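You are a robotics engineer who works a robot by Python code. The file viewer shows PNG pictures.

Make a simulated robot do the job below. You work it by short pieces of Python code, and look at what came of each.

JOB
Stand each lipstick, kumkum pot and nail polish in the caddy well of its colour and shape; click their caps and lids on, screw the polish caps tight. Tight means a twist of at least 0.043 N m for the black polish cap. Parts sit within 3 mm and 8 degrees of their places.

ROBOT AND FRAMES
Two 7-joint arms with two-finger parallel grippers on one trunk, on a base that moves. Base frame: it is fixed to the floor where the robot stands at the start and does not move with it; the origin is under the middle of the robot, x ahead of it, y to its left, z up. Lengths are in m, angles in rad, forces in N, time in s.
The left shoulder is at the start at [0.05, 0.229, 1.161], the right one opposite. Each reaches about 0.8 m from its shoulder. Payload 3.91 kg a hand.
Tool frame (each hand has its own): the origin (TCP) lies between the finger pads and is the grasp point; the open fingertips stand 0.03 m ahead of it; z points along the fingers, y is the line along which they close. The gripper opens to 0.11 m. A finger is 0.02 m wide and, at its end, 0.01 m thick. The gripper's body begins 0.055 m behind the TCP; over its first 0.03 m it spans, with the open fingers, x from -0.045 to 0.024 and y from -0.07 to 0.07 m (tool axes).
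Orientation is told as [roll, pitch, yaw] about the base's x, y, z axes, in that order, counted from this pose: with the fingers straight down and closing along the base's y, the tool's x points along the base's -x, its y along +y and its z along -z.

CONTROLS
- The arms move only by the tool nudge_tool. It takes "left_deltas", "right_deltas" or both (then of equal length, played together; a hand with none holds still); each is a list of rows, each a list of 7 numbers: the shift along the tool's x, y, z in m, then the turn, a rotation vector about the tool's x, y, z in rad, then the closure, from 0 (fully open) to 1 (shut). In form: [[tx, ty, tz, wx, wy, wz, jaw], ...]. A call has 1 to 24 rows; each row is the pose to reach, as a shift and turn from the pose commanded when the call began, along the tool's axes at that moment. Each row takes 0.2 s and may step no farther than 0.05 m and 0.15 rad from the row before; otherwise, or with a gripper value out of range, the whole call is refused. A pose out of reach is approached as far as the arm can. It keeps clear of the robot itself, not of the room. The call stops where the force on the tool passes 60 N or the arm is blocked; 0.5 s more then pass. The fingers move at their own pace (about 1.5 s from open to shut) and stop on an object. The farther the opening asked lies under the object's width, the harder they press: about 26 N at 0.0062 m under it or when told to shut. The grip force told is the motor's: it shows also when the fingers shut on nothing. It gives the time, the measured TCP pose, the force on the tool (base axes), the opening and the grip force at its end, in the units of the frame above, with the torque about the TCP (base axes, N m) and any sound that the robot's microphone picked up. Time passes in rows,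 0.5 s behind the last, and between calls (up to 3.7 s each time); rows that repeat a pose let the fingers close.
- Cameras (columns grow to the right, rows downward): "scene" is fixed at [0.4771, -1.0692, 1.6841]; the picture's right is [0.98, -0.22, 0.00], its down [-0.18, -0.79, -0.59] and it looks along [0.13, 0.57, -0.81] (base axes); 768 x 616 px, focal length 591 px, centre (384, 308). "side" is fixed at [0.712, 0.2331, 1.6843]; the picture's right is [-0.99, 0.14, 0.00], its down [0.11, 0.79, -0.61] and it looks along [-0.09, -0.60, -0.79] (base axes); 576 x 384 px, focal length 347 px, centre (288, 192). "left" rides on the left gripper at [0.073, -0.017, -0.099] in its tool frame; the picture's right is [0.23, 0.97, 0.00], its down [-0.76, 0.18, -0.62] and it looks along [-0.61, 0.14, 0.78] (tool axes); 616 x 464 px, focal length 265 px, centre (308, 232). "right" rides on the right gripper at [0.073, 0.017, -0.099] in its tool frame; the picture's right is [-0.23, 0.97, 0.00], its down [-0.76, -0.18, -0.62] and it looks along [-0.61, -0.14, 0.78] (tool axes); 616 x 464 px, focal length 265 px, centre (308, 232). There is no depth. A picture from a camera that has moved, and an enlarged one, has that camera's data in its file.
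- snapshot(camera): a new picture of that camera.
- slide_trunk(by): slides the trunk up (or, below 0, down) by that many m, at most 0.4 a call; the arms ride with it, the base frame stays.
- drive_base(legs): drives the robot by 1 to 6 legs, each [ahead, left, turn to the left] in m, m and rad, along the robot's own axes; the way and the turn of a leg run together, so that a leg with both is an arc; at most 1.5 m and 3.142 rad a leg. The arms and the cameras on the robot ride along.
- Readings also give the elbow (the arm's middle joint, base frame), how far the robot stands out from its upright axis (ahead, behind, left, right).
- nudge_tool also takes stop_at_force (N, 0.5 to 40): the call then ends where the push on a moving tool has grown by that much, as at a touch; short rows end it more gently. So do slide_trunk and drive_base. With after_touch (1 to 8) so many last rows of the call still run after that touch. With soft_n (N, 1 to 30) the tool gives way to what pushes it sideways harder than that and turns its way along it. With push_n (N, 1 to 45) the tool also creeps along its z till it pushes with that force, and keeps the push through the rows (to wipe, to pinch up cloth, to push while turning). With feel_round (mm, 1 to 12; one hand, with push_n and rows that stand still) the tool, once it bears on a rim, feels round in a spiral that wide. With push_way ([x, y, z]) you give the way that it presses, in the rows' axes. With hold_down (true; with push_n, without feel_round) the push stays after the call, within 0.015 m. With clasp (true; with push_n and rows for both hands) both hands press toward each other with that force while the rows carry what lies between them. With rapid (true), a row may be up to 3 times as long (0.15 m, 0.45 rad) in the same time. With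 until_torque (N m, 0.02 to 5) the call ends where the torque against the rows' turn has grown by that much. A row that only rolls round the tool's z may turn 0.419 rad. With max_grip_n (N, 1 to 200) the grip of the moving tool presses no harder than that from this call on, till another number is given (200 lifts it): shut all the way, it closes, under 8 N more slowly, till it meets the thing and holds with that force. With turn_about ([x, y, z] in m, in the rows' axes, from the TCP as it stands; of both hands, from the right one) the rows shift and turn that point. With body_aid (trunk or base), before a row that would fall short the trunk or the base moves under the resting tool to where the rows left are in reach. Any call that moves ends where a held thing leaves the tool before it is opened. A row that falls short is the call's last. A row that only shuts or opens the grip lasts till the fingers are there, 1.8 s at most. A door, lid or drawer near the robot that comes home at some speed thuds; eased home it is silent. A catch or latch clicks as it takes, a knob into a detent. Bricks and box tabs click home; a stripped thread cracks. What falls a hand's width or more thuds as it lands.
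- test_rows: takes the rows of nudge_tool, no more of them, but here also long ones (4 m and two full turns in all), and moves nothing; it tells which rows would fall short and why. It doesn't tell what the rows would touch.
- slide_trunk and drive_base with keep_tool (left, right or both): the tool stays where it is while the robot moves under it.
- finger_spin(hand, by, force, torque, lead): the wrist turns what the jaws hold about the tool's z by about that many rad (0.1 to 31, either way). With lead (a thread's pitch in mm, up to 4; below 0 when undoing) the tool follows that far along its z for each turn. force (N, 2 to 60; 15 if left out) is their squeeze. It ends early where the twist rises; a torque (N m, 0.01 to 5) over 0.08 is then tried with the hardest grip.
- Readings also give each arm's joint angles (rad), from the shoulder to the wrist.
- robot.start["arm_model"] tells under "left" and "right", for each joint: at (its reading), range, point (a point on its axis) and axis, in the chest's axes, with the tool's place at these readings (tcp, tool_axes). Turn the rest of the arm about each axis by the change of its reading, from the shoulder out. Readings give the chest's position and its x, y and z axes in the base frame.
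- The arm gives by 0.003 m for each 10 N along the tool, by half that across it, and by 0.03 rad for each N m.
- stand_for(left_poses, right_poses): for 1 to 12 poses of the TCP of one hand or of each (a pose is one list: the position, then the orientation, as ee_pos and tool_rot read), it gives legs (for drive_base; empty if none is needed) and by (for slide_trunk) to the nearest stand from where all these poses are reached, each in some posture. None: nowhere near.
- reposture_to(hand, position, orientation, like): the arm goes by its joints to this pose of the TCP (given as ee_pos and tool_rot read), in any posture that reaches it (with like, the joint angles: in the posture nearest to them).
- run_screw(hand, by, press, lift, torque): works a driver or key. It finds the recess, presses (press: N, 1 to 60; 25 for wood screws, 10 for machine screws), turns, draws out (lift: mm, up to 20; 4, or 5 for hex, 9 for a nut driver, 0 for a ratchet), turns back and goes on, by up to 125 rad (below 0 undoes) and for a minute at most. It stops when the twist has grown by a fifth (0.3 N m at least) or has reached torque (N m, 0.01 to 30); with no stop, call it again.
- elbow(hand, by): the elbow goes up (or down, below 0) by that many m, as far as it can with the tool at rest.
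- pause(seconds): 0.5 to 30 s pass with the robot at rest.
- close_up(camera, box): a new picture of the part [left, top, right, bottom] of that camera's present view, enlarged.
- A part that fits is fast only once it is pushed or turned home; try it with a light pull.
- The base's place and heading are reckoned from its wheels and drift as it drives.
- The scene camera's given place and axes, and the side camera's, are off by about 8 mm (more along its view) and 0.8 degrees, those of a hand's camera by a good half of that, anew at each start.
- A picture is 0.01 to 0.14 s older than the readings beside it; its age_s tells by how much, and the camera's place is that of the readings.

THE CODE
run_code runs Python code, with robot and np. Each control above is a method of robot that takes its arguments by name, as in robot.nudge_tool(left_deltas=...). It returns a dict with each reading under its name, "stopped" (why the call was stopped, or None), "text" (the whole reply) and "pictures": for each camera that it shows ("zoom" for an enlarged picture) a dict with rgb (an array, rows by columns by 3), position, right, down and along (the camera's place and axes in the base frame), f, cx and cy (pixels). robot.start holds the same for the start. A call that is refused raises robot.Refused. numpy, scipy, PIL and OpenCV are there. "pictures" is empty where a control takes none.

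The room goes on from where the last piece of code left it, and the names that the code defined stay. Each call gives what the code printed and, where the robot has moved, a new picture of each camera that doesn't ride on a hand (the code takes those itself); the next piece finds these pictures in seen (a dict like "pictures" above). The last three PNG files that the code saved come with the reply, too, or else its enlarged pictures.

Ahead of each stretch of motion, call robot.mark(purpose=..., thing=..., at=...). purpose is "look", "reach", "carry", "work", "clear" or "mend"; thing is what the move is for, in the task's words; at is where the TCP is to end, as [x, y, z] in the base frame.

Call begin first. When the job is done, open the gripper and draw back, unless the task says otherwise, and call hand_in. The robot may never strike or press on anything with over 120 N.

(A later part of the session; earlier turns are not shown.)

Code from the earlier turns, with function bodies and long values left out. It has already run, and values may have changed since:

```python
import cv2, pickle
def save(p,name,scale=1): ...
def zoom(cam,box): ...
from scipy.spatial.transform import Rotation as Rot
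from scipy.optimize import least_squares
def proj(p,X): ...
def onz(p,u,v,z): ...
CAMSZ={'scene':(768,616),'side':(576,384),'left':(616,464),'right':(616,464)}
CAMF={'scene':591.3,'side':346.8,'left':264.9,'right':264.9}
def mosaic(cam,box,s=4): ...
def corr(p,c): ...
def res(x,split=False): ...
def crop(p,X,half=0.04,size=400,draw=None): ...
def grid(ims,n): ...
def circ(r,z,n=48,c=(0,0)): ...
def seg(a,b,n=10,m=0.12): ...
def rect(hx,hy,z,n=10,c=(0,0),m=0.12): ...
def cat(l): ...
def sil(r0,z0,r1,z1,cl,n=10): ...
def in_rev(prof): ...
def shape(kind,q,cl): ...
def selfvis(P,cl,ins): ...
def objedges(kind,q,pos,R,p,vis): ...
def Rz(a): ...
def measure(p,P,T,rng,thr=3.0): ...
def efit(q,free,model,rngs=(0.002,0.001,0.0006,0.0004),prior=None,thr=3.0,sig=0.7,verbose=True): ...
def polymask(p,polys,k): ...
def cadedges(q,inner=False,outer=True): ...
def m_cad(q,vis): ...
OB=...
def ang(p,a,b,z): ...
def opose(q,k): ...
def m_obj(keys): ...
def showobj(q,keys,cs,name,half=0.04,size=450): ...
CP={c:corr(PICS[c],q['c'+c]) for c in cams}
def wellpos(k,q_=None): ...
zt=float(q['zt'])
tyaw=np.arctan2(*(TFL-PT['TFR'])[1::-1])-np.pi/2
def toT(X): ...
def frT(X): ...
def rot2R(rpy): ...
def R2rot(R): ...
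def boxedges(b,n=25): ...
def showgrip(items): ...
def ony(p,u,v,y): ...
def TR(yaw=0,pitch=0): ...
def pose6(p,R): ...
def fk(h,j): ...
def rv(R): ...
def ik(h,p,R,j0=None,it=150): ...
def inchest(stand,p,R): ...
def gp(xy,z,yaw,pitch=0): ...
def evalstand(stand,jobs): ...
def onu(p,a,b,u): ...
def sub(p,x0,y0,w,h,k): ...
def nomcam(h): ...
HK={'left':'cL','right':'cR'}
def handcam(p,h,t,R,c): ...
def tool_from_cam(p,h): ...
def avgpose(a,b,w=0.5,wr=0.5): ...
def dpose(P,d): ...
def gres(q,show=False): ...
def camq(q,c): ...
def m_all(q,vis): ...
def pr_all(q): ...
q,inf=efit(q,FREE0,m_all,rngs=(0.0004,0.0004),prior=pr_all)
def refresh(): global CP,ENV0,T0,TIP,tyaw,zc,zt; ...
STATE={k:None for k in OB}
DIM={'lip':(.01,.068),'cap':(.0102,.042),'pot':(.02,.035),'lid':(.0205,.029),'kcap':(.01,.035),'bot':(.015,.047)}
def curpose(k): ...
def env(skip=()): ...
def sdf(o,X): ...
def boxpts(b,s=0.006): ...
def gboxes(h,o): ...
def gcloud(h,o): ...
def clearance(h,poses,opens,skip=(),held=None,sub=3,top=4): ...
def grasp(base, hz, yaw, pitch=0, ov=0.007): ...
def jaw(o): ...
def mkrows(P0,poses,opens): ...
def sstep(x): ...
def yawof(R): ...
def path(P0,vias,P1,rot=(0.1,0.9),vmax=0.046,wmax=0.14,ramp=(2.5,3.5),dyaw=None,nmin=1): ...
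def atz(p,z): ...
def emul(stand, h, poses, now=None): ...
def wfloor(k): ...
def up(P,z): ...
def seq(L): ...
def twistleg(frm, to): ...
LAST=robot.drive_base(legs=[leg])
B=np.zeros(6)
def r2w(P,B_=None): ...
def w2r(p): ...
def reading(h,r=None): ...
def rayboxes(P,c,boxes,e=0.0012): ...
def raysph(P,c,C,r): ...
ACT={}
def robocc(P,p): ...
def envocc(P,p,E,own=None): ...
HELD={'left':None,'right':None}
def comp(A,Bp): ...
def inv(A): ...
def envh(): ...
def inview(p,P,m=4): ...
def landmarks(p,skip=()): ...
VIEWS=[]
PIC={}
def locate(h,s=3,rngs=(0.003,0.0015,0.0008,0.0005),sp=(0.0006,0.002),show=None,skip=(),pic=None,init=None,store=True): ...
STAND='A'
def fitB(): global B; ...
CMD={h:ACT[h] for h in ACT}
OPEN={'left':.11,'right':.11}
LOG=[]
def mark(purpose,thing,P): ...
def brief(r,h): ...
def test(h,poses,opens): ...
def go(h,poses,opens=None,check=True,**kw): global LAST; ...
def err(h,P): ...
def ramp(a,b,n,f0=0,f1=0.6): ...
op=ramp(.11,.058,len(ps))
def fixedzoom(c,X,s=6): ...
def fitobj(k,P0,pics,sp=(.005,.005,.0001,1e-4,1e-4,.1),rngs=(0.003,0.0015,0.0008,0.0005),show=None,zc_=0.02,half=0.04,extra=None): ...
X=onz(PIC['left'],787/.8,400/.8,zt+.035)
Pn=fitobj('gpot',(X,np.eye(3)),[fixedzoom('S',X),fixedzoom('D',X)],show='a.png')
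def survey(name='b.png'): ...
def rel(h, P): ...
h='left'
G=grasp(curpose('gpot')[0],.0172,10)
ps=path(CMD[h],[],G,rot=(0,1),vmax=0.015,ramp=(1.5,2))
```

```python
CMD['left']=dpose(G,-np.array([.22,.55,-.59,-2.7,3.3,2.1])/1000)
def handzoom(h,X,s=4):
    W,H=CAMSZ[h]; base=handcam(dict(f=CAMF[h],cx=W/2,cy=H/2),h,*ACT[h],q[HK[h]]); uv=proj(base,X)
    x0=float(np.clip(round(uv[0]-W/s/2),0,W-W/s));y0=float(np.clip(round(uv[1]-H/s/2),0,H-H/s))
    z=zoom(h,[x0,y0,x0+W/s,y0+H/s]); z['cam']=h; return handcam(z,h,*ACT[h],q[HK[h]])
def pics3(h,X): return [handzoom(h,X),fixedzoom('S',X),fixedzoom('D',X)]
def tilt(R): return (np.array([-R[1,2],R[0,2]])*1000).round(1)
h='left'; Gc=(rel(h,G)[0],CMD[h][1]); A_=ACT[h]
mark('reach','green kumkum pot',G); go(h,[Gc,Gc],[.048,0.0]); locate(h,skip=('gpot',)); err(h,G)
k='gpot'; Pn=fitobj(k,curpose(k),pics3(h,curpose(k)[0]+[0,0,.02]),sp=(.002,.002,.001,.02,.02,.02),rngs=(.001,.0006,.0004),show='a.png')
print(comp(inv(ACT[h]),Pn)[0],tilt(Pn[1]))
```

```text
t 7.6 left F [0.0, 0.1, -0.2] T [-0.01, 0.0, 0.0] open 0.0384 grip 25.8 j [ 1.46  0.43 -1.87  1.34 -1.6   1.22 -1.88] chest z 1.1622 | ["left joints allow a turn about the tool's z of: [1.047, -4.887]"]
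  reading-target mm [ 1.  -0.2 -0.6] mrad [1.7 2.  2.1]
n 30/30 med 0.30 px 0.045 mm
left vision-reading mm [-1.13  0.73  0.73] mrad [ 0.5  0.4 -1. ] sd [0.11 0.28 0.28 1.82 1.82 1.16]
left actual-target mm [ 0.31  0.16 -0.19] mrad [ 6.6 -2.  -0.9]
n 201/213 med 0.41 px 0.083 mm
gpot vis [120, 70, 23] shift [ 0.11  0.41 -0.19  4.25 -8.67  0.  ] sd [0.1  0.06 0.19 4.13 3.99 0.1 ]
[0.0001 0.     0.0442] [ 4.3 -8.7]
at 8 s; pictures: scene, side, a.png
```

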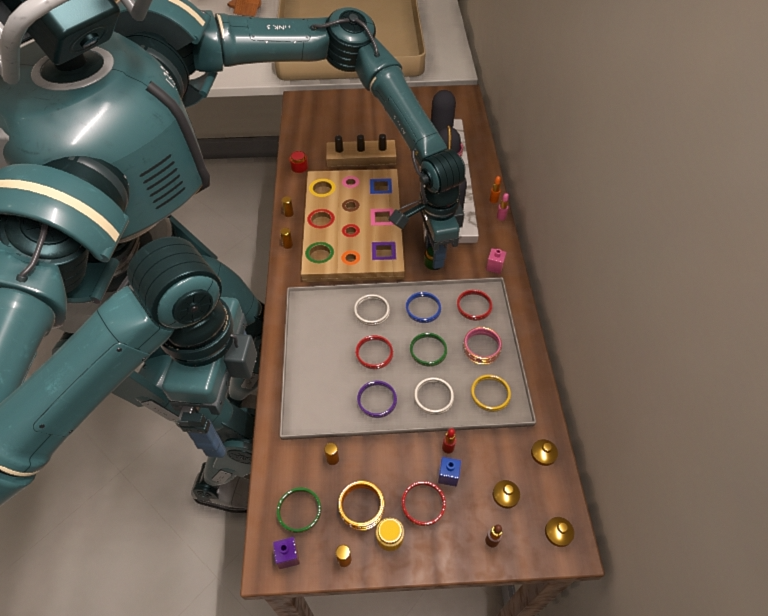

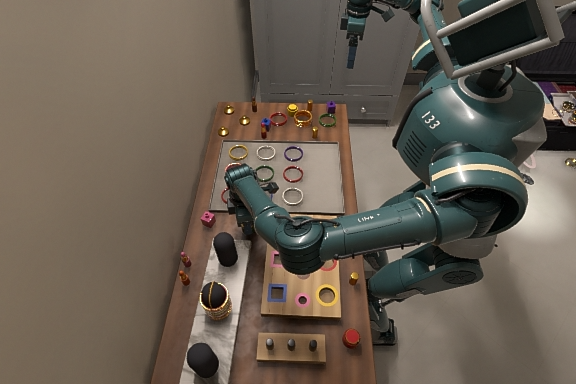

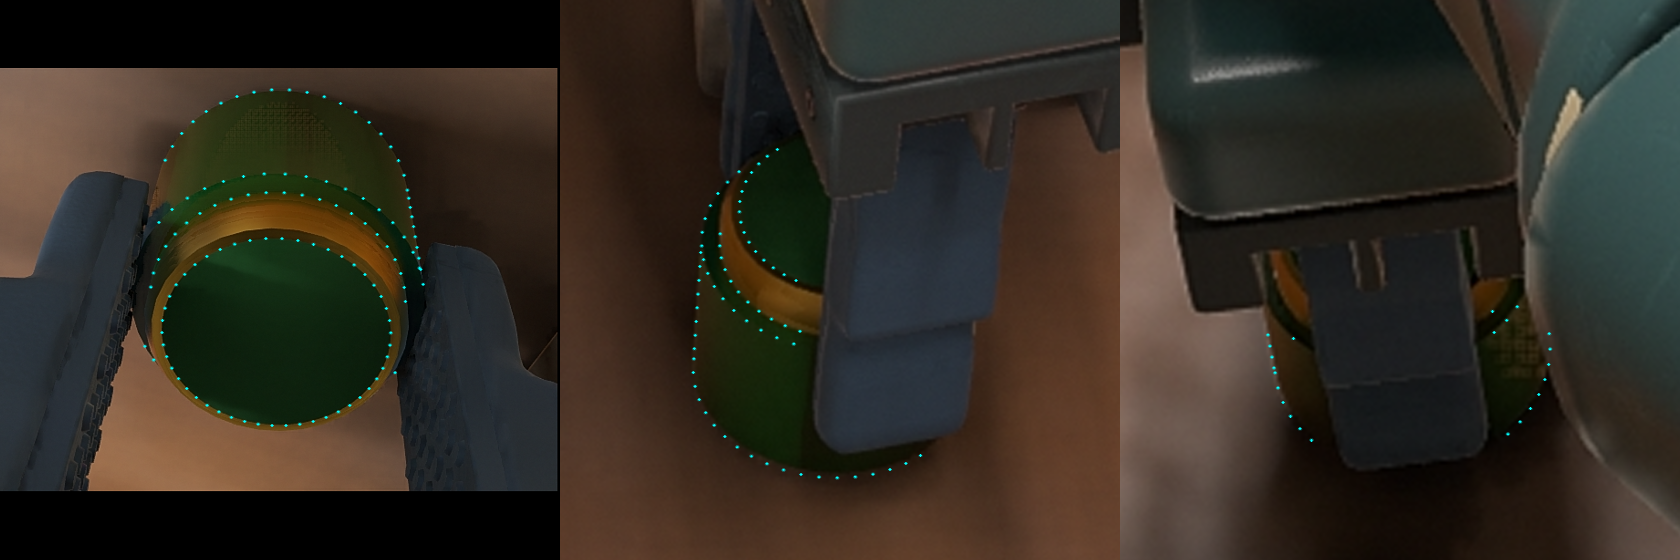

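```python
def take(h,k,Pw):
    HELD[h]=(k,comp(inv(ACT[h]),Pw)); STATE[k]='held'
def heldpts(h,extra=0):
    k,(p,R)=HELD[h]; r,hh=DIM[OB[k]]
    C=boxpts((-r,r,-r,r,0,.035)) if OB[k]=='bot' else np.vstack([circ(r,z,20)[0] for z in np.linspace(0,hh,5)])
    if extra: C=np.vstack([C,circ(.003,-extra,6)[0],circ(.003,-extra/2,6)[0]])
    return C@R.T+p
def toolfor(h,base,yaw):
    # tool pose that stands the held part upright with its base centre at `base`
    p,R=HELD[h][1]; Rt=R.T; Rt=Rz(np.radians(yaw)-yawof(Rt))@Rt
    return np.asarray(base)-Rt@p,Rt
def look_held(h,target,show='a.png',zc_=0.02,sp=(.001,.001,.0004,.01,.01,.01),skip=(),ring=None,half=0.04):
    locate(h,skip=skip,rngs=(.002,.001,.0006,.0004)); k=HELD[h][0]; P0=comp(ACT[h],HELD[h][1])
    P=fitobj(k,P0,pics3(h,P0[0]+[0,0,.012]),sp=sp,rngs=(.001,.0006,.0004,.0003),show=show,zc_=zc_,extra=ring,half=half)
    HELD[h]=(k,comp(inv(ACT[h]),P)); print('in hand',HELD[h][1][0],'base-target mm',((P[0]-target)*1000).round(2),'tilt',tilt(P[1])); err(h,CMD[h]); return P
take(h,k,(atz(Pn[0],zt),np.eye(3)))
Hv=toolfor(h,wellpos('g')+[0,0,.005],45)
ps=path(CMD[h],[atz(CMD[h][0],.86),atz(CMD[h][0],.925),atz(Hv[0],.925),atz(Hv[0],.88)],Hv,rot=(.1,.8),ramp=(3,4.5))
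print(len(ps),clearance(h,ps[1:],.04,held=heldpts(h)))
mark('carry','green kumkum pot',toolfor(h,wfloor('g'),45)); go(h,ps); P=look_held(h,wellpos('g'))
```

```text
12 [(0.005, 'caddy', 'held', 10.0), (0.026, 'slab', 'tip1', 0.0), (0.0284, 'table', 'held', 0.0), (0.0333, 'post1', 'body', 0.0)]
t 10.3 left F [-0.2, -0.3, -1.5] T [0.0, -0.01, -0.02] open 0.0384 grip 25.9 j [ 1.54  0.62 -1.98  2.27 -1.87  1.27 -0.5 ] chest z 1.1622 | ["left joints allow a turn about the tool's z of: [2.618, -3.665]"]
  reading-target mm [-0.8  0.4  0.1] mrad [-2.3 -0.9  0.1]
n 298/301 med 0.25 px 0.062 mm
left vision-reading mm [ 0.07 -0.7  -0.16] mrad [-0.9 -0.2 -0.4] sd [0.1  0.09 0.11 0.89 1.02 0.62]
n 199/201 med 0.28 px 0.054 mm
gpot vis [120, 81, 0] shift [-0.13 -0.21 -0.17  7.42 -4.44  0.  ] sd [0.08 0.1  0.18 4.03 3.76 0.1 ]
in hand [0.0002 0.     0.0442] base-target mm [ 0.41 -0.77  5.42] tilt [ 4.5 -5.5]
left actual-target mm [ 0.41 -0.58  0.59] mrad [-2.9 -1.1  0.8]
at 10 s; pictures: scene, side, a.png
```

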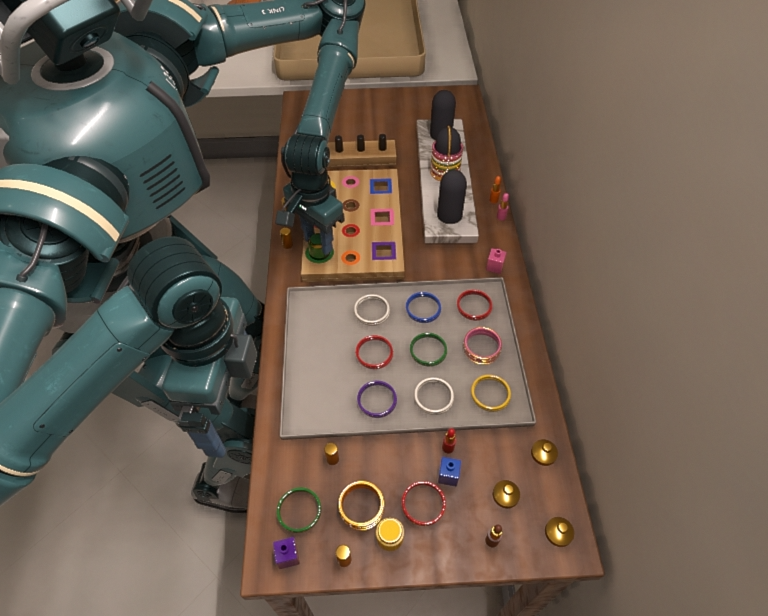

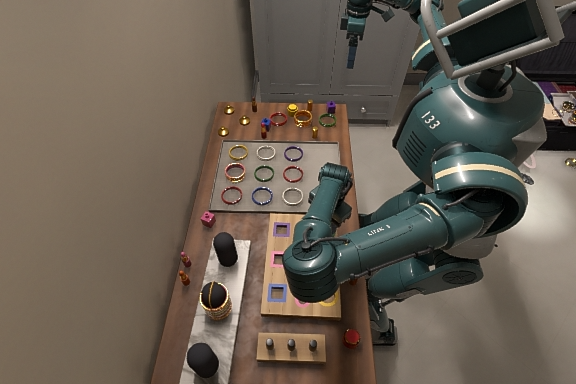

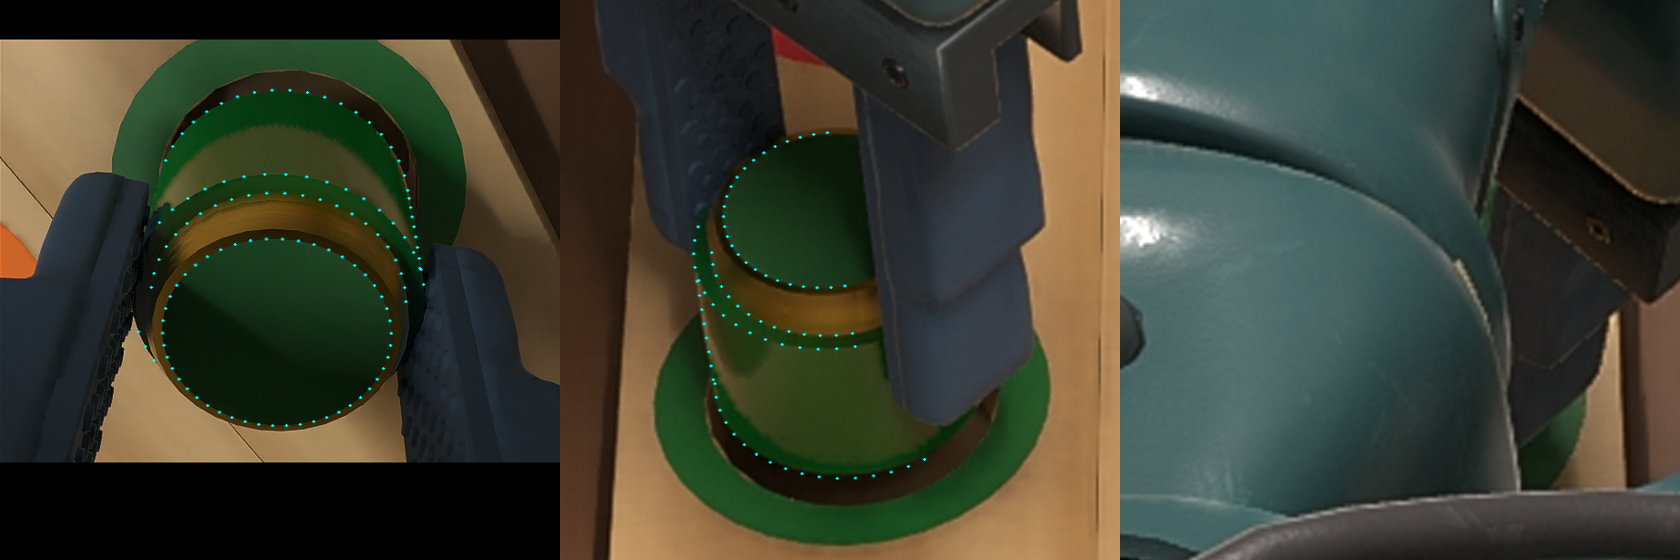

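```python
def insert(h,P,base,over=0.0003,F=4,dyaw=0.0,first=0.0015,step=0.004,**kw):
    d=np.asarray(base)-P[0]; dz=d[2]-over; R=Rz(dyaw)@CMD[h][1]
    n=int(np.ceil((-dz-first-0.004)/step)); zs=np.r_[-first,np.linspace(-first-.0025,dz+.0015,n+1),dz]
    ps=[(CMD[h][0]+[d[0],d[1],z],R) for z in zs]
    return go(h,ps,stop_at_force=F,**kw)
r=insert(h,P,wfloor('g')); P=look_held(h,wellpos('g'))
```

```text
t 12.4 left F [0.4, 1.4, 0.1] T [0.01, -0.02, -0.01] open 0.0384 grip 26.2 j [ 1.49  0.61 -2.    2.24 -1.93  1.25 -0.5 ] chest z 1.1621 | ["left joints allow a turn about the tool's z of: [2.618, -3.665]", "stopped in row 7 (left hand): the force on the tool changed by as much as was asked; the commanded pose now lies on the row's line, as far along as the tool got"]
  reading-target mm [ 0.1 -0.4  0.6] mrad [-2.3 -0.9  0.1]
n 244/244 med 0.36 px 0.077 mm
left vision-reading mm [0.13 0.23 0.87] mrad [ 0.8 -0.  -0.2] sd [0.09 0.08 0.1  1.04 1.23 0.67]
n 153/156 med 0.18 px 0.025 mm
gpot vis [96, 60, 0] shift [-0.05 -0.05 -0.04 -2.54  3.5   0.  ] sd [0.12 0.15 0.19 6.71 6.16 0.1 ]
in hand [0.0003 0.     0.0443] base-target mm [ -0.19   0.13 -14.84] tilt [ 2.7 -3.2]
left actual-target mm [0.15 0.01 0.71] mrad [ 0.2 -1.3 -0.1]
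at 12 s; pictures: scene, side, a.png
```

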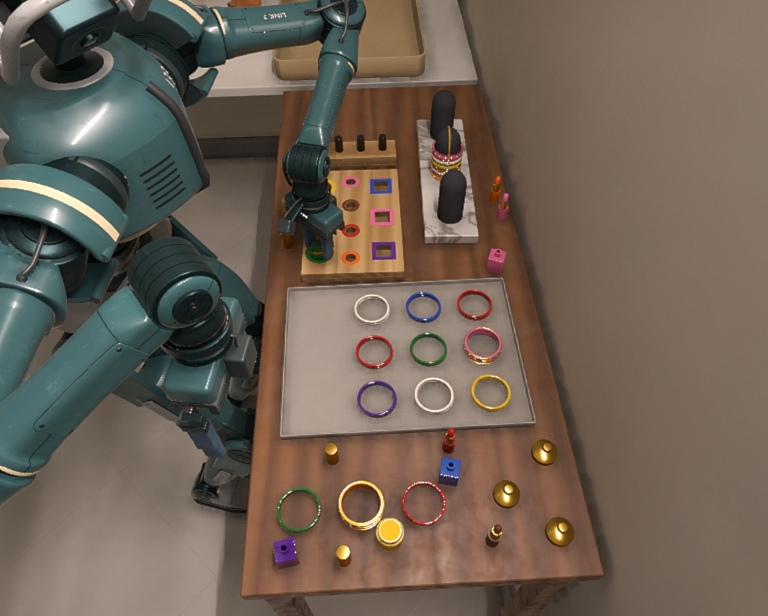

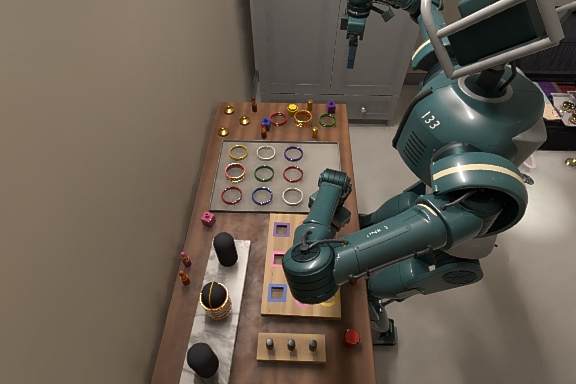

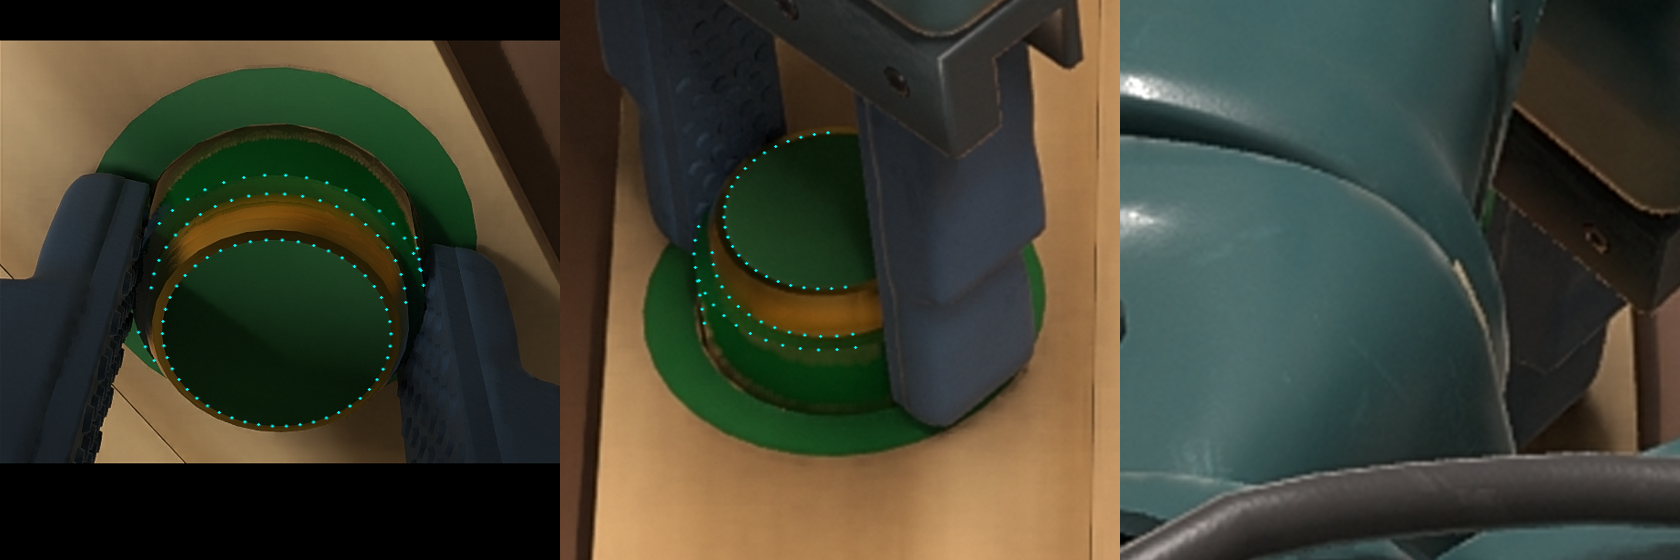

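```python
def wfloor(k): return wellpos(k)-[0,0,0.0149]
CMD['left']=(atz(LOG[-1]['target'][0],ACT['left'][0][2]-.0003),LOG[-1]['target'][1])
def nearest_on(poses,P):
    best=None
    for a,b in zip(poses[:-1],poses[1:]):
        for w in np.linspace(0,1,21):
            Q=avgpose(a,b,w,w); d=np.linalg.norm(Q[0]-P[0])+0.05*np.linalg.norm(rv(Q[1].T@P[1]))
            if best is None or d<best[0]: best=(d,Q)
    return best[1]
def go(h,poses,opens=None,check=True,**kw):
    global LAST
    opens=np.broadcast_to(OPEN[h] if opens is None else opens,len(poses)); rows=mkrows(CMD[h],poses,opens)
    if check:
        t=robot.test_rows(**{h+'_deltas':rows})['text']
        if 'every row is in reach' not in t: raise RuntimeError(t)
    r=robot.nudge_tool(**{h+'_deltas':rows},**kw); LAST=r; OPEN[h]=float(opens[-1]); ACT[h]=r2w(reading(h))
    CMD[h]=nearest_on([CMD[h]]+list(poses),ACT[h]) if r['stopped'] else poses[-1]
    LOG.append(dict(h=h,target=poses[-1],rd=reading(h),text=r['text']))
    brief(r,h); print('  reading-target mm',((ACT[h][0]-poses[-1][0])*1000).round(1),'mrad',(rv(ACT[h][1]@poses[-1][1].T)*1000).round(1)); return r
NAME={'gpot':'green kumkum pot','rpot':'red kumkum pot','ypot':'yellow kumkum pot','lp':'pink lipstick','lo':'orange lipstick','lr':'red lipstick','lb':'brown lipstick','pink':'pink nail polish','blue':'blue nail polish','purp':'purple nail polish'}
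for k_ in OB: NAME.setdefault(k_,{'cap':'lipstick cap','lid':'kumkum pot lid','kcap':'black polish cap'}.get(OB[k_]))
def release(h,P,o,rise):
    k=HELD[h][0]; STATE[k]=P; HELD[h]=None; U=up(CMD[h],rise)
    ps=[CMD[h]]+path(CMD[h],[],U,ramp=(2,1.5),vmax=.035)
    mark('clear',NAME[k],U); return go(h,ps,o)
def plan(h,vias,G,o=None,held=None,skip=(),**kw):
    ps=path(CMD[h],vias,G,**kw); o0=LAST[h+'_opening']; op=ramp(o0,o,len(ps),.1,.6) if o is not None else np.full(len(ps),o0)
    c=clearance(h,[CMD[h]]+ps,np.r_[o0,op],held=held,skip=skip,top=5); print(len(ps),c); return ps,(op if o is not None else None),c
release(h,(P[0],np.eye(3)),.052,.035)
G=grasp(curpose('lp')[0],.0172,28,17); Hv=up(G,.055)
ps,op,c=plan(h,[atz(CMD[h][0],.93),frT([.27,.63,.99]),frT([.44,.68,1.0]),atz(G[0],.95)],Hv,.034,rot=(.05,.7),ramp=(2,5))
for p in ps: print(toT(p[0]))
print(test(h,ps,op))
```

```text
t 13.8 left F [0.2, 0.3, -0.7] T [-0.01, 0.03, -0.04] open 0.0527 grip 0.1 j [ 1.56  0.64 -1.94  2.3  -1.83  1.3  -0.51] chest z 1.1622 | ["left joints allow a turn about the tool's z of: [2.443, -3.84]"]
  reading-target mm [-0.2  0.2 -0.3] mrad [-2.3 -0.9  0.1]
15 [(0.0091, 'lp', 'tip1', 15.0), (0.0127, 'wall', 'body', 15.0), (0.0168, 'lo', 'tip1', 15.0), (0.0178, 'gpot', 'tip-1', 0.0), (0.0368, 'caddy', 'tip-1', 0.0)]
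[0.1058 0.6156 0.8863]
[0.1195 0.6168 0.9169]
[0.1543 0.6199 0.9451]
[0.1956 0.6235 0.9629]
[0.2385 0.6289 0.9761]
[0.2819 0.6367 0.986 ]
[0.3254 0.6468 0.9925]
[0.3688 0.6591 0.9956]
[0.4116 0.6734 0.9944]
[0.4515 0.6909 0.9835]
[0.4743 0.7077 0.9552]
[0.482  0.714  0.9253]
[0.4843 0.7158 0.9029]
[0.4847 0.7161 0.8894]
[0.4847 0.7161 0.8848]
every row is in reach
at 14 s; pictures: scene, side
```

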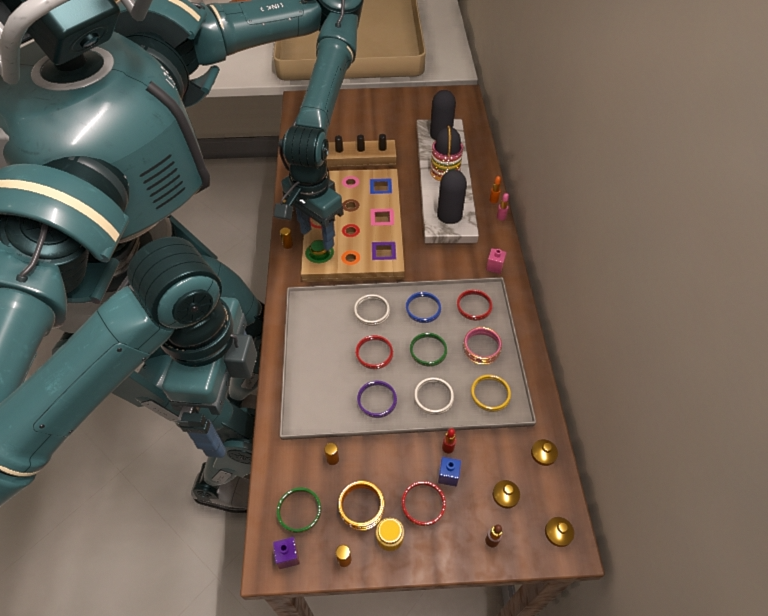

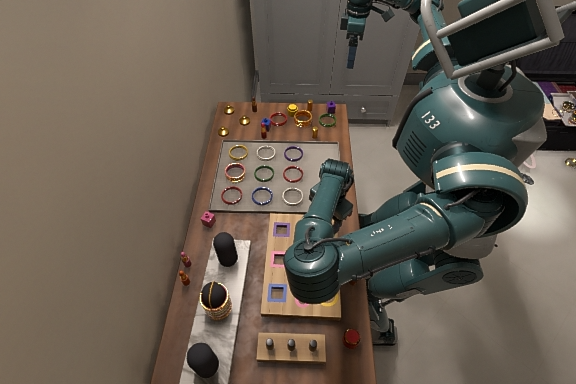

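```python
Hv=(G[0]+Rz(tyaw)@[-.003,0,.066],G[1])
ps,op,c=plan(h,[atz(CMD[h][0],.92),frT([.27,.63,.97]),frT([.44,.68,.99]),atz(Hv[0],.95)],Hv,.034,rot=(.05,.7),ramp=(2,6))
mark('reach',NAME['lp'],G); go(h,ps,op); locate(h,show='a.png'); err(h,CMD[h])
X=curpose('lp')[0]+[-.04,0,.08]; save(np.hstack([crop(fixedzoom(c,X,3),X,.16,700) for c in 'SD']),'b.png')
```

```text
15 [(0.0157, 'wall', 'body', 15.0), (0.0174, 'lp', 'tip-1', 15.0), (0.0178, 'gpot', 'tip-1', 0.0), (0.0247, 'lo', 'tip1', 15.0), (0.0324, 'post1', 'tip1', 8.3)]
t 17.2 left F [-0.1, 0.1, 0.7] T [0.03, 0.02, 0.02] open 0.0331 grip 0.1 j [ 1.54  0.45 -1.84  0.94 -1.7   1.21 -1.94] chest z 1.1624 | ["left joints allow a turn about the tool's z of: [1.047, -4.887]"]
  reading-target mm [-1.9  0.1  0.8] mrad [1.7 1.9 2.4]
n 214/235 med 0.63 px 0.148 mm
left vision-reading mm [0.52 0.38 0.43] mrad [-0.1  0.3  0.4] sd [0.23 0.17 0.28 1.6  1.77 1.61]
left actual-target mm [-0.83 -0.02  1.06] mrad [1.8 2.4 1.6]
at 17 s; pictures: scene, side, a.png, b.png
```

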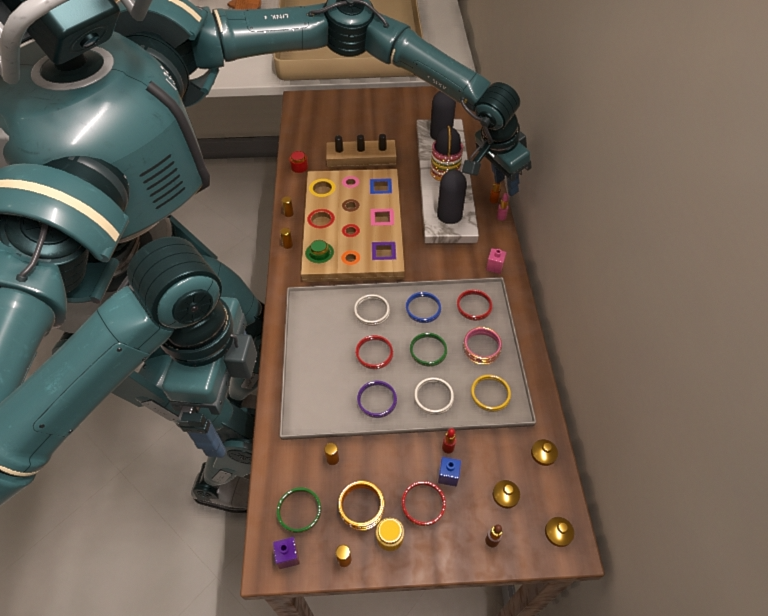

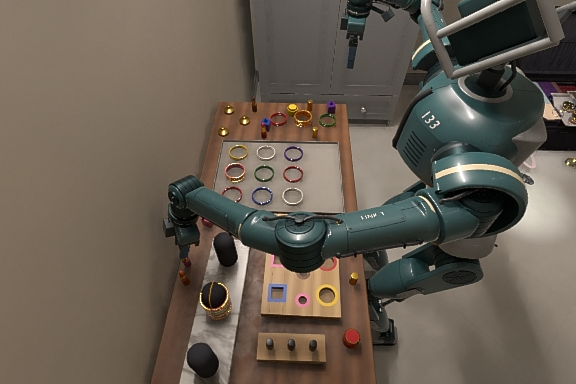

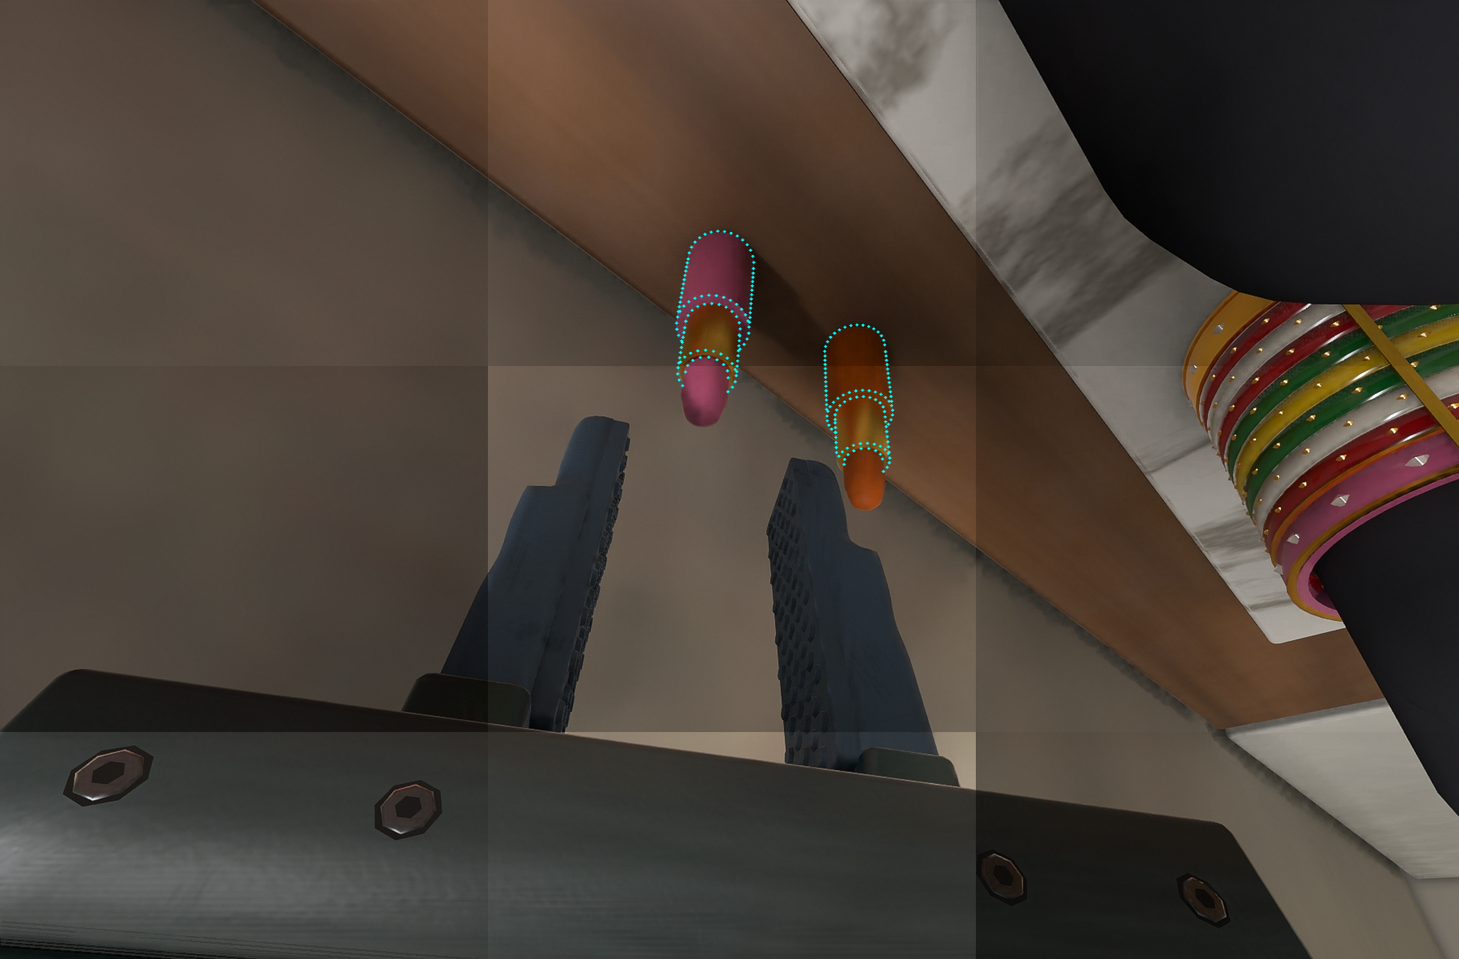

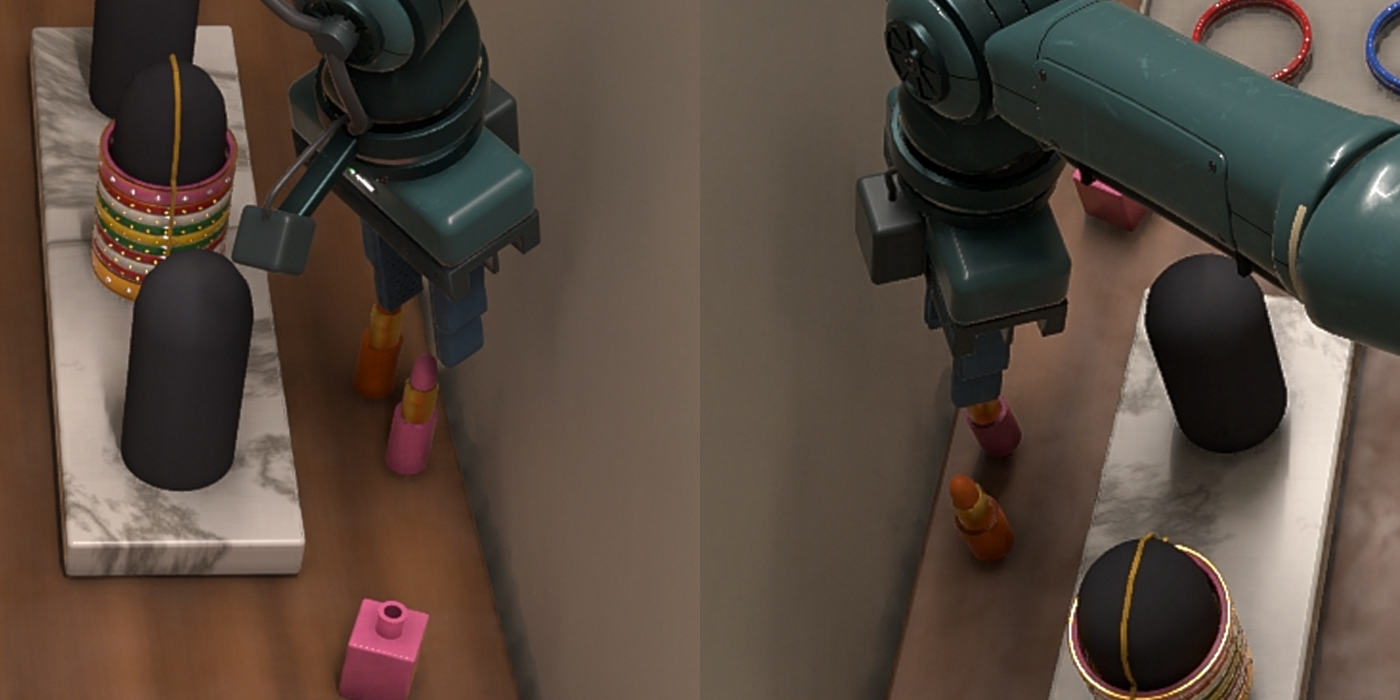

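```python
def descend(h,G,vmax=.022):
    Gc=(rel(h,G)[0],G[1]); ps,op,c=plan(h,[atz(Gc[0],CMD[h][0][2]*.6+Gc[0][2]*.4)],Gc,vmax=vmax,ramp=(1.5,2.5))
    assert c[0][0]>0.0015; go(h,ps)
descend(h,G); locate(h,show='a.png'); err(h,G)
k='lp'; pp=pics3(h,curpose(k)[0]+[0,0,.03]); Pn=fitobj(k,curpose(k),pp,sp=(.002,.002,.0001,.001,.001,.02),rngs=(.001,.0006,.0004),show='b.png',zc_=.03)
```

```text
6 [(0.0061, 'lp', 'tip-1', 2.0), (0.0109, 'lo', 'fing1', 3.7), (0.0119, 'wall', 'body', 6.0), (0.0159, 'table', 'tip1', 6.0), (0.0197, 'post1', 'cam', 6.0)]
t 18.7 left F [0.6, 0.3, 0.2] T [0.02, -0.01, -0.01] open 0.0331 grip 0.0 j [ 1.41  0.38 -1.85  0.77 -1.72  1.09 -1.99] chest z 1.1624 | ["left joints allow a turn about the tool's z of: [0.873, -5.061]"]
  reading-target mm [ 1.1  0.1 -1.9] mrad [1.7 1.9 2.4]
n 166/167 med 0.80 px 0.136 mm
left vision-reading mm [-0.5   0.32  1.09] mrad [-0.7  1.1  1. ] sd [0.19 0.11 0.18 1.52 1.83 1.68]
left actual-target mm [ 0.69  0.3  -1.27] mrad [1.9 3.6 3.6]
n 176/183 med 0.73 px 0.146 mm
lp vis [120, 45, 18] shift [-0.08 -0.04  0.02  0.07 -0.06  0.  ] sd [0.11 0.07 0.09 0.96 0.98 0.1 ]
at 19 s; pictures: scene, side, a.png, b.png
```

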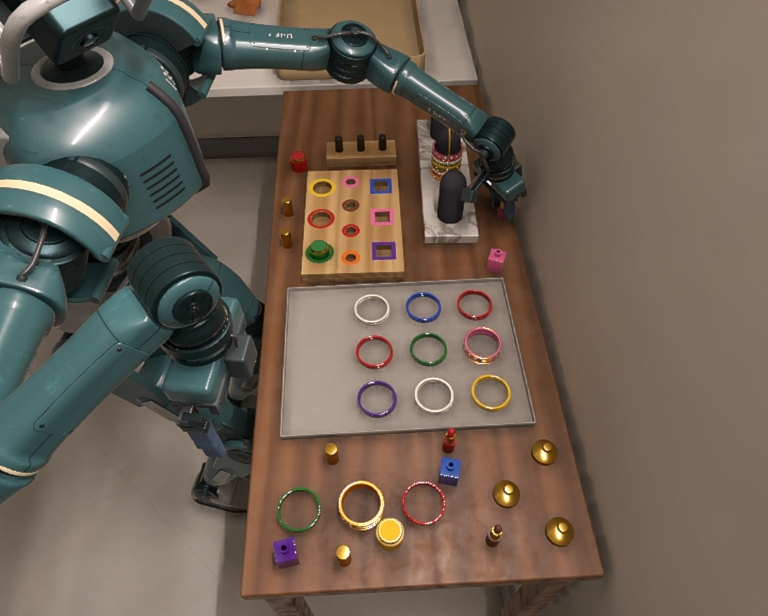

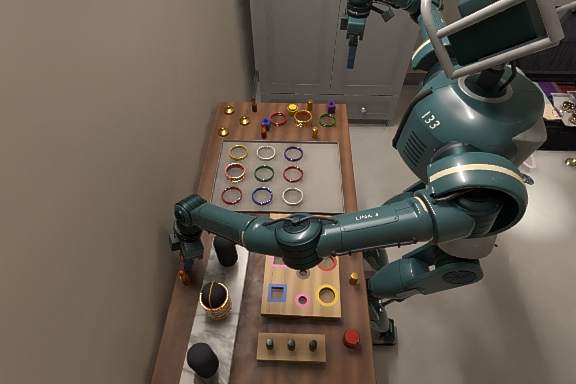

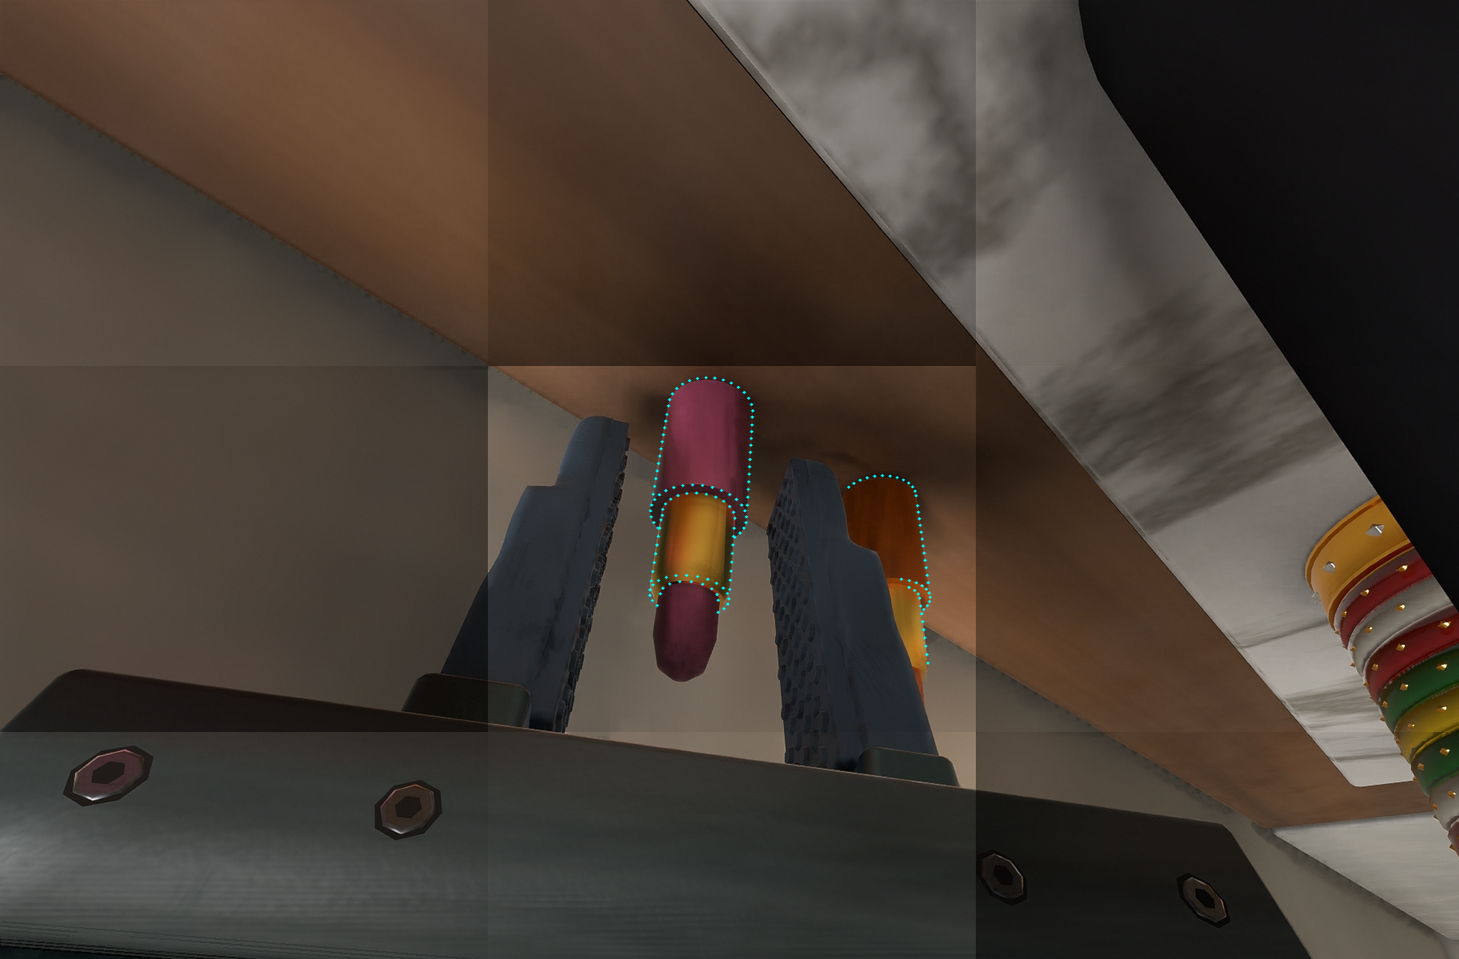

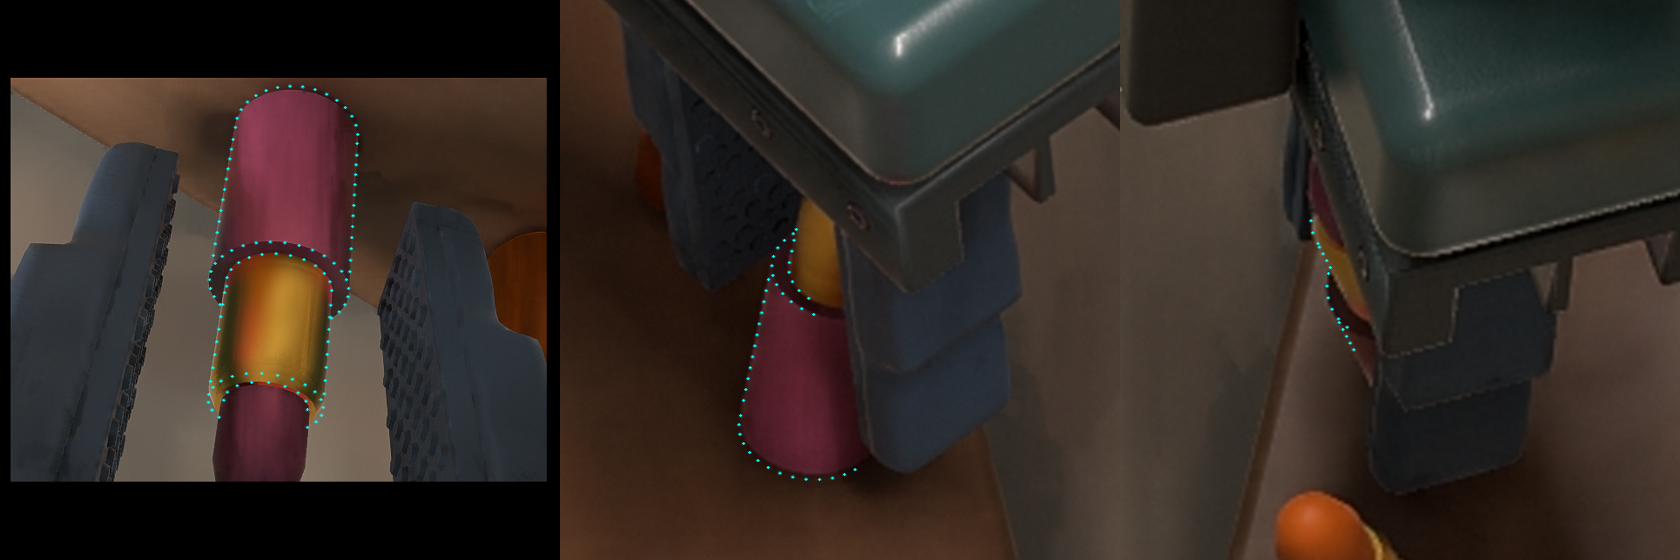

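```python
_shape0=shape
def shape(kind,q,cl):
    if kind=='lip':
        r,h,r2,h2,r3,zb,h3=q['lipS']
        E=cat([circ(r,zb,32),circ(r,h,32),circ(r2,h,24),circ(r2,h2,24),circ(r3,h3,16),sil(r,0,r,h,cl,12),sil(r2,h,r2,h2,cl,8)])
        return E,in_rev([(r,zb),(r,h),(r2,h),(r2,h2),(r3,max(h2,h3)),(r3,h2+.01),(r3*.7,h2+.016),(0,h2+.019)])
    return _shape0(kind,q,cl)
q['lipS']=np.array([.0099,.0315,.0074,.0512,.006,.0006,.0515])
E=envh(); Vs=[]
for p in pp[:2]:
    P_,T_,v=objedges('lip',q,*opose(q,'lp'),p,True); Vs.append(v&~envocc(P_,p,E,'lp')&~robocc(P_,p)&inview(p,P_))
def m_(qq,vis):
    out=[]
    for c in 'SD':
        for kk in('lp','lo','lr','lb'): out.append((CP[c],*objedges('lip',qq,*opose(qq,kk),CP[c],vis)))
    p=handcam(pp[0],h,*dpose(ACT[h],np.r_[qq['dh'],0,0,0]),q['cL'])
    for _ in range(4): out.append((p,*objedges('lip',qq,*opose(qq,'lp'),p,False)[:2],Vs[0]))
    return out
qq,_=efit(dict(q,dh=np.zeros(3)),['lipS','dh'],m_,(.0004,.0003,.0003),prior=lambda a:a['dh']/.0004); print(qq['lipS'],qq['dh']); q['lipS']=qq['lipS']
ACT[h]=dpose(ACT[h],np.r_[qq['dh'],0,0,0])
def grab(h,k,G,tol=0.0007,**kw):
    # close, centring on the way; returns with the part recorded as held
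    d=G[0]-ACT[h][0]; A=ACT[h]; w=DIM[OB[k]][0]*2 if OB[k]!='lid' else .015
    if np.linalg.norm(d)>tol:
        Gc=(CMD[h][0]+d,CMD[h][1]); go(h,[Gc,Gc],[min(OPEN[h]-.0035,w+.009),0.0],**kw); A=(A[0]+d,A[1])
    else: go(h,[CMD[h]],0.0,**kw)
    ACT[h]=A; assert abs(LAST[h+'_opening']-(w-.0015))<.003 and LAST[h+'_grasp_force']>5
    take(h,k,curpose(k)); p,R=HELD[h][1]; p[1]=0; HELD[h]=(k,(p,R))
grab(h,'lp',up(G,-.0003))
Hv=toolfor(h,wellpos('lp')+[0,0,.005],50)
ps,op,c=plan(h,[atz(CMD[h][0],.89),atz(CMD[h][0],.97),frT([.44,.735,1.02]),frT([.30,.78,1.01]),atz(Hv[0],.94),atz(Hv[0],.885)],Hv,held=heldpts(h),skip=('table',),rot=(.35,.85),ramp=(5,4.5))
for p in ps: print(toT(p[0]))
print(test(h,ps,0))
```

```text
n 1323/1370 med 0.26 px 0.069 mm
[0.01   0.0317 0.0075 0.0524 0.0058 0.0012 0.0517] [0.0002 0.0001 0.0001]
t 19.4 left F [-0.8, -0.9, 0.1] T [-0.01, 0.01, -0.01] open 0.0188 grip 25.8 j [ 1.41  0.38 -1.85  0.78 -1.72  1.09 -1.98] chest z 1.1624 | ["left joints allow a turn about the tool's z of: [0.873, -5.061]"]
  reading-target mm [ 0.1  0.6 -0.2] mrad [1.7 1.9 2.4]
18 [(0.005, 'caddy', 'held', 18.0), (0.0127, 'wall', 'body', 4.0), (0.0177, 'lo', 'fing1', 2.3), (0.0202, 'post1', 'cam', 0.0), (0.037, 'slab', 'fing1', 0.0)]
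[0.4847 0.7157 0.834 ]
[0.4847 0.7157 0.8469]
[0.4847 0.7157 0.8685]
[0.4847 0.7157 0.8986]
[0.4845 0.7158 0.9374]
[0.4738 0.7204 0.9785]
[0.4451 0.7322 1.0071]
[0.4053 0.746  1.0155]
[0.3644 0.7593 1.0145]
[0.3237 0.7719 1.0083]
[0.2838 0.7836 0.9971]
[0.2453 0.7942 0.9811]
[0.2084 0.8038 0.9609]
[0.1766 0.8121 0.9352]
[0.1664 0.8148 0.9045]
[0.1664 0.8148 0.8806]
[0.1664 0.8148 0.8662]
[0.1664 0.8148 0.8614]
every row is in reach
at 19 s; pictures: scene, side
```

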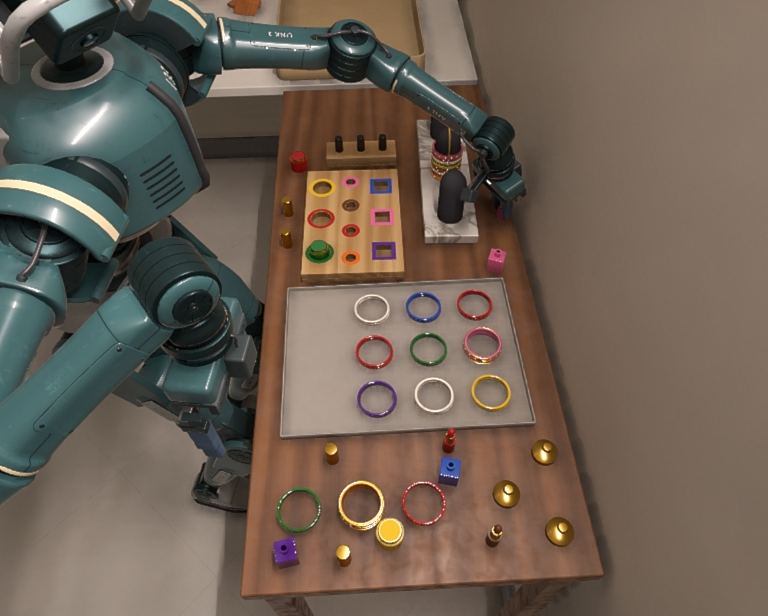

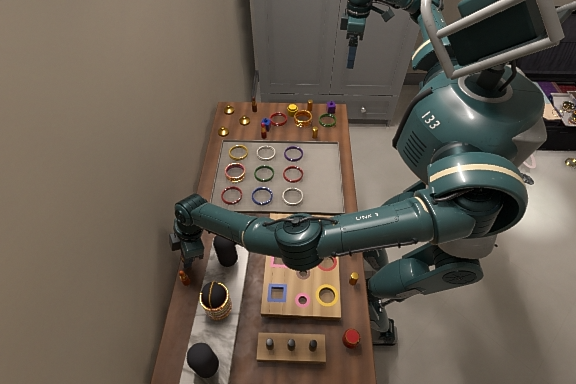

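```python
mark('carry',NAME['lp'],toolfor(h,wfloor('lp'),50)); go(h,ps); P=look_held(h,wellpos('lp'),zc_=.025,sp=(.001,.001,.0004,.02,.02,.01))
```

```text
t 23.5 left F [0.3, -0.1, -0.2] T [-0.05, 0.01, 0.04] open 0.0188 grip 25.9 j [ 1.64  1.24 -2.14  2.34 -2.16  1.38 -0.89] chest z 1.1619 | ["left joints allow a turn about the tool's z of: [2.094, -4.014]"]
  reading-target mm [-1.   1.  -1.1] mrad [2.  2.2 0.6]
n 381/387 med 0.24 px 0.043 mm
left vision-reading mm [ 0.44 -0.29  1.27] mrad [-0.   0.8 -0.4] sd [0.07 0.06 0.07 0.83 0.8  0.41]
n 160/162 med 0.29 px 0.062 mm
lp vis [66, 36, 60] shift [ 0.05 -0.   -0.21  0.45  0.84 -0.  ] sd [0.09 0.11 0.14 4.27 3.99 0.1 ]
in hand [ 0.0073 -0.      0.0456] base-target mm [-0.62  0.46  5.01] tilt [2.5 3. ]
left actual-target mm [-0.55  0.36  0.21] mrad [ 2.1  2.2 -0.2]
at 23 s; pictures: scene, side, a.png
```

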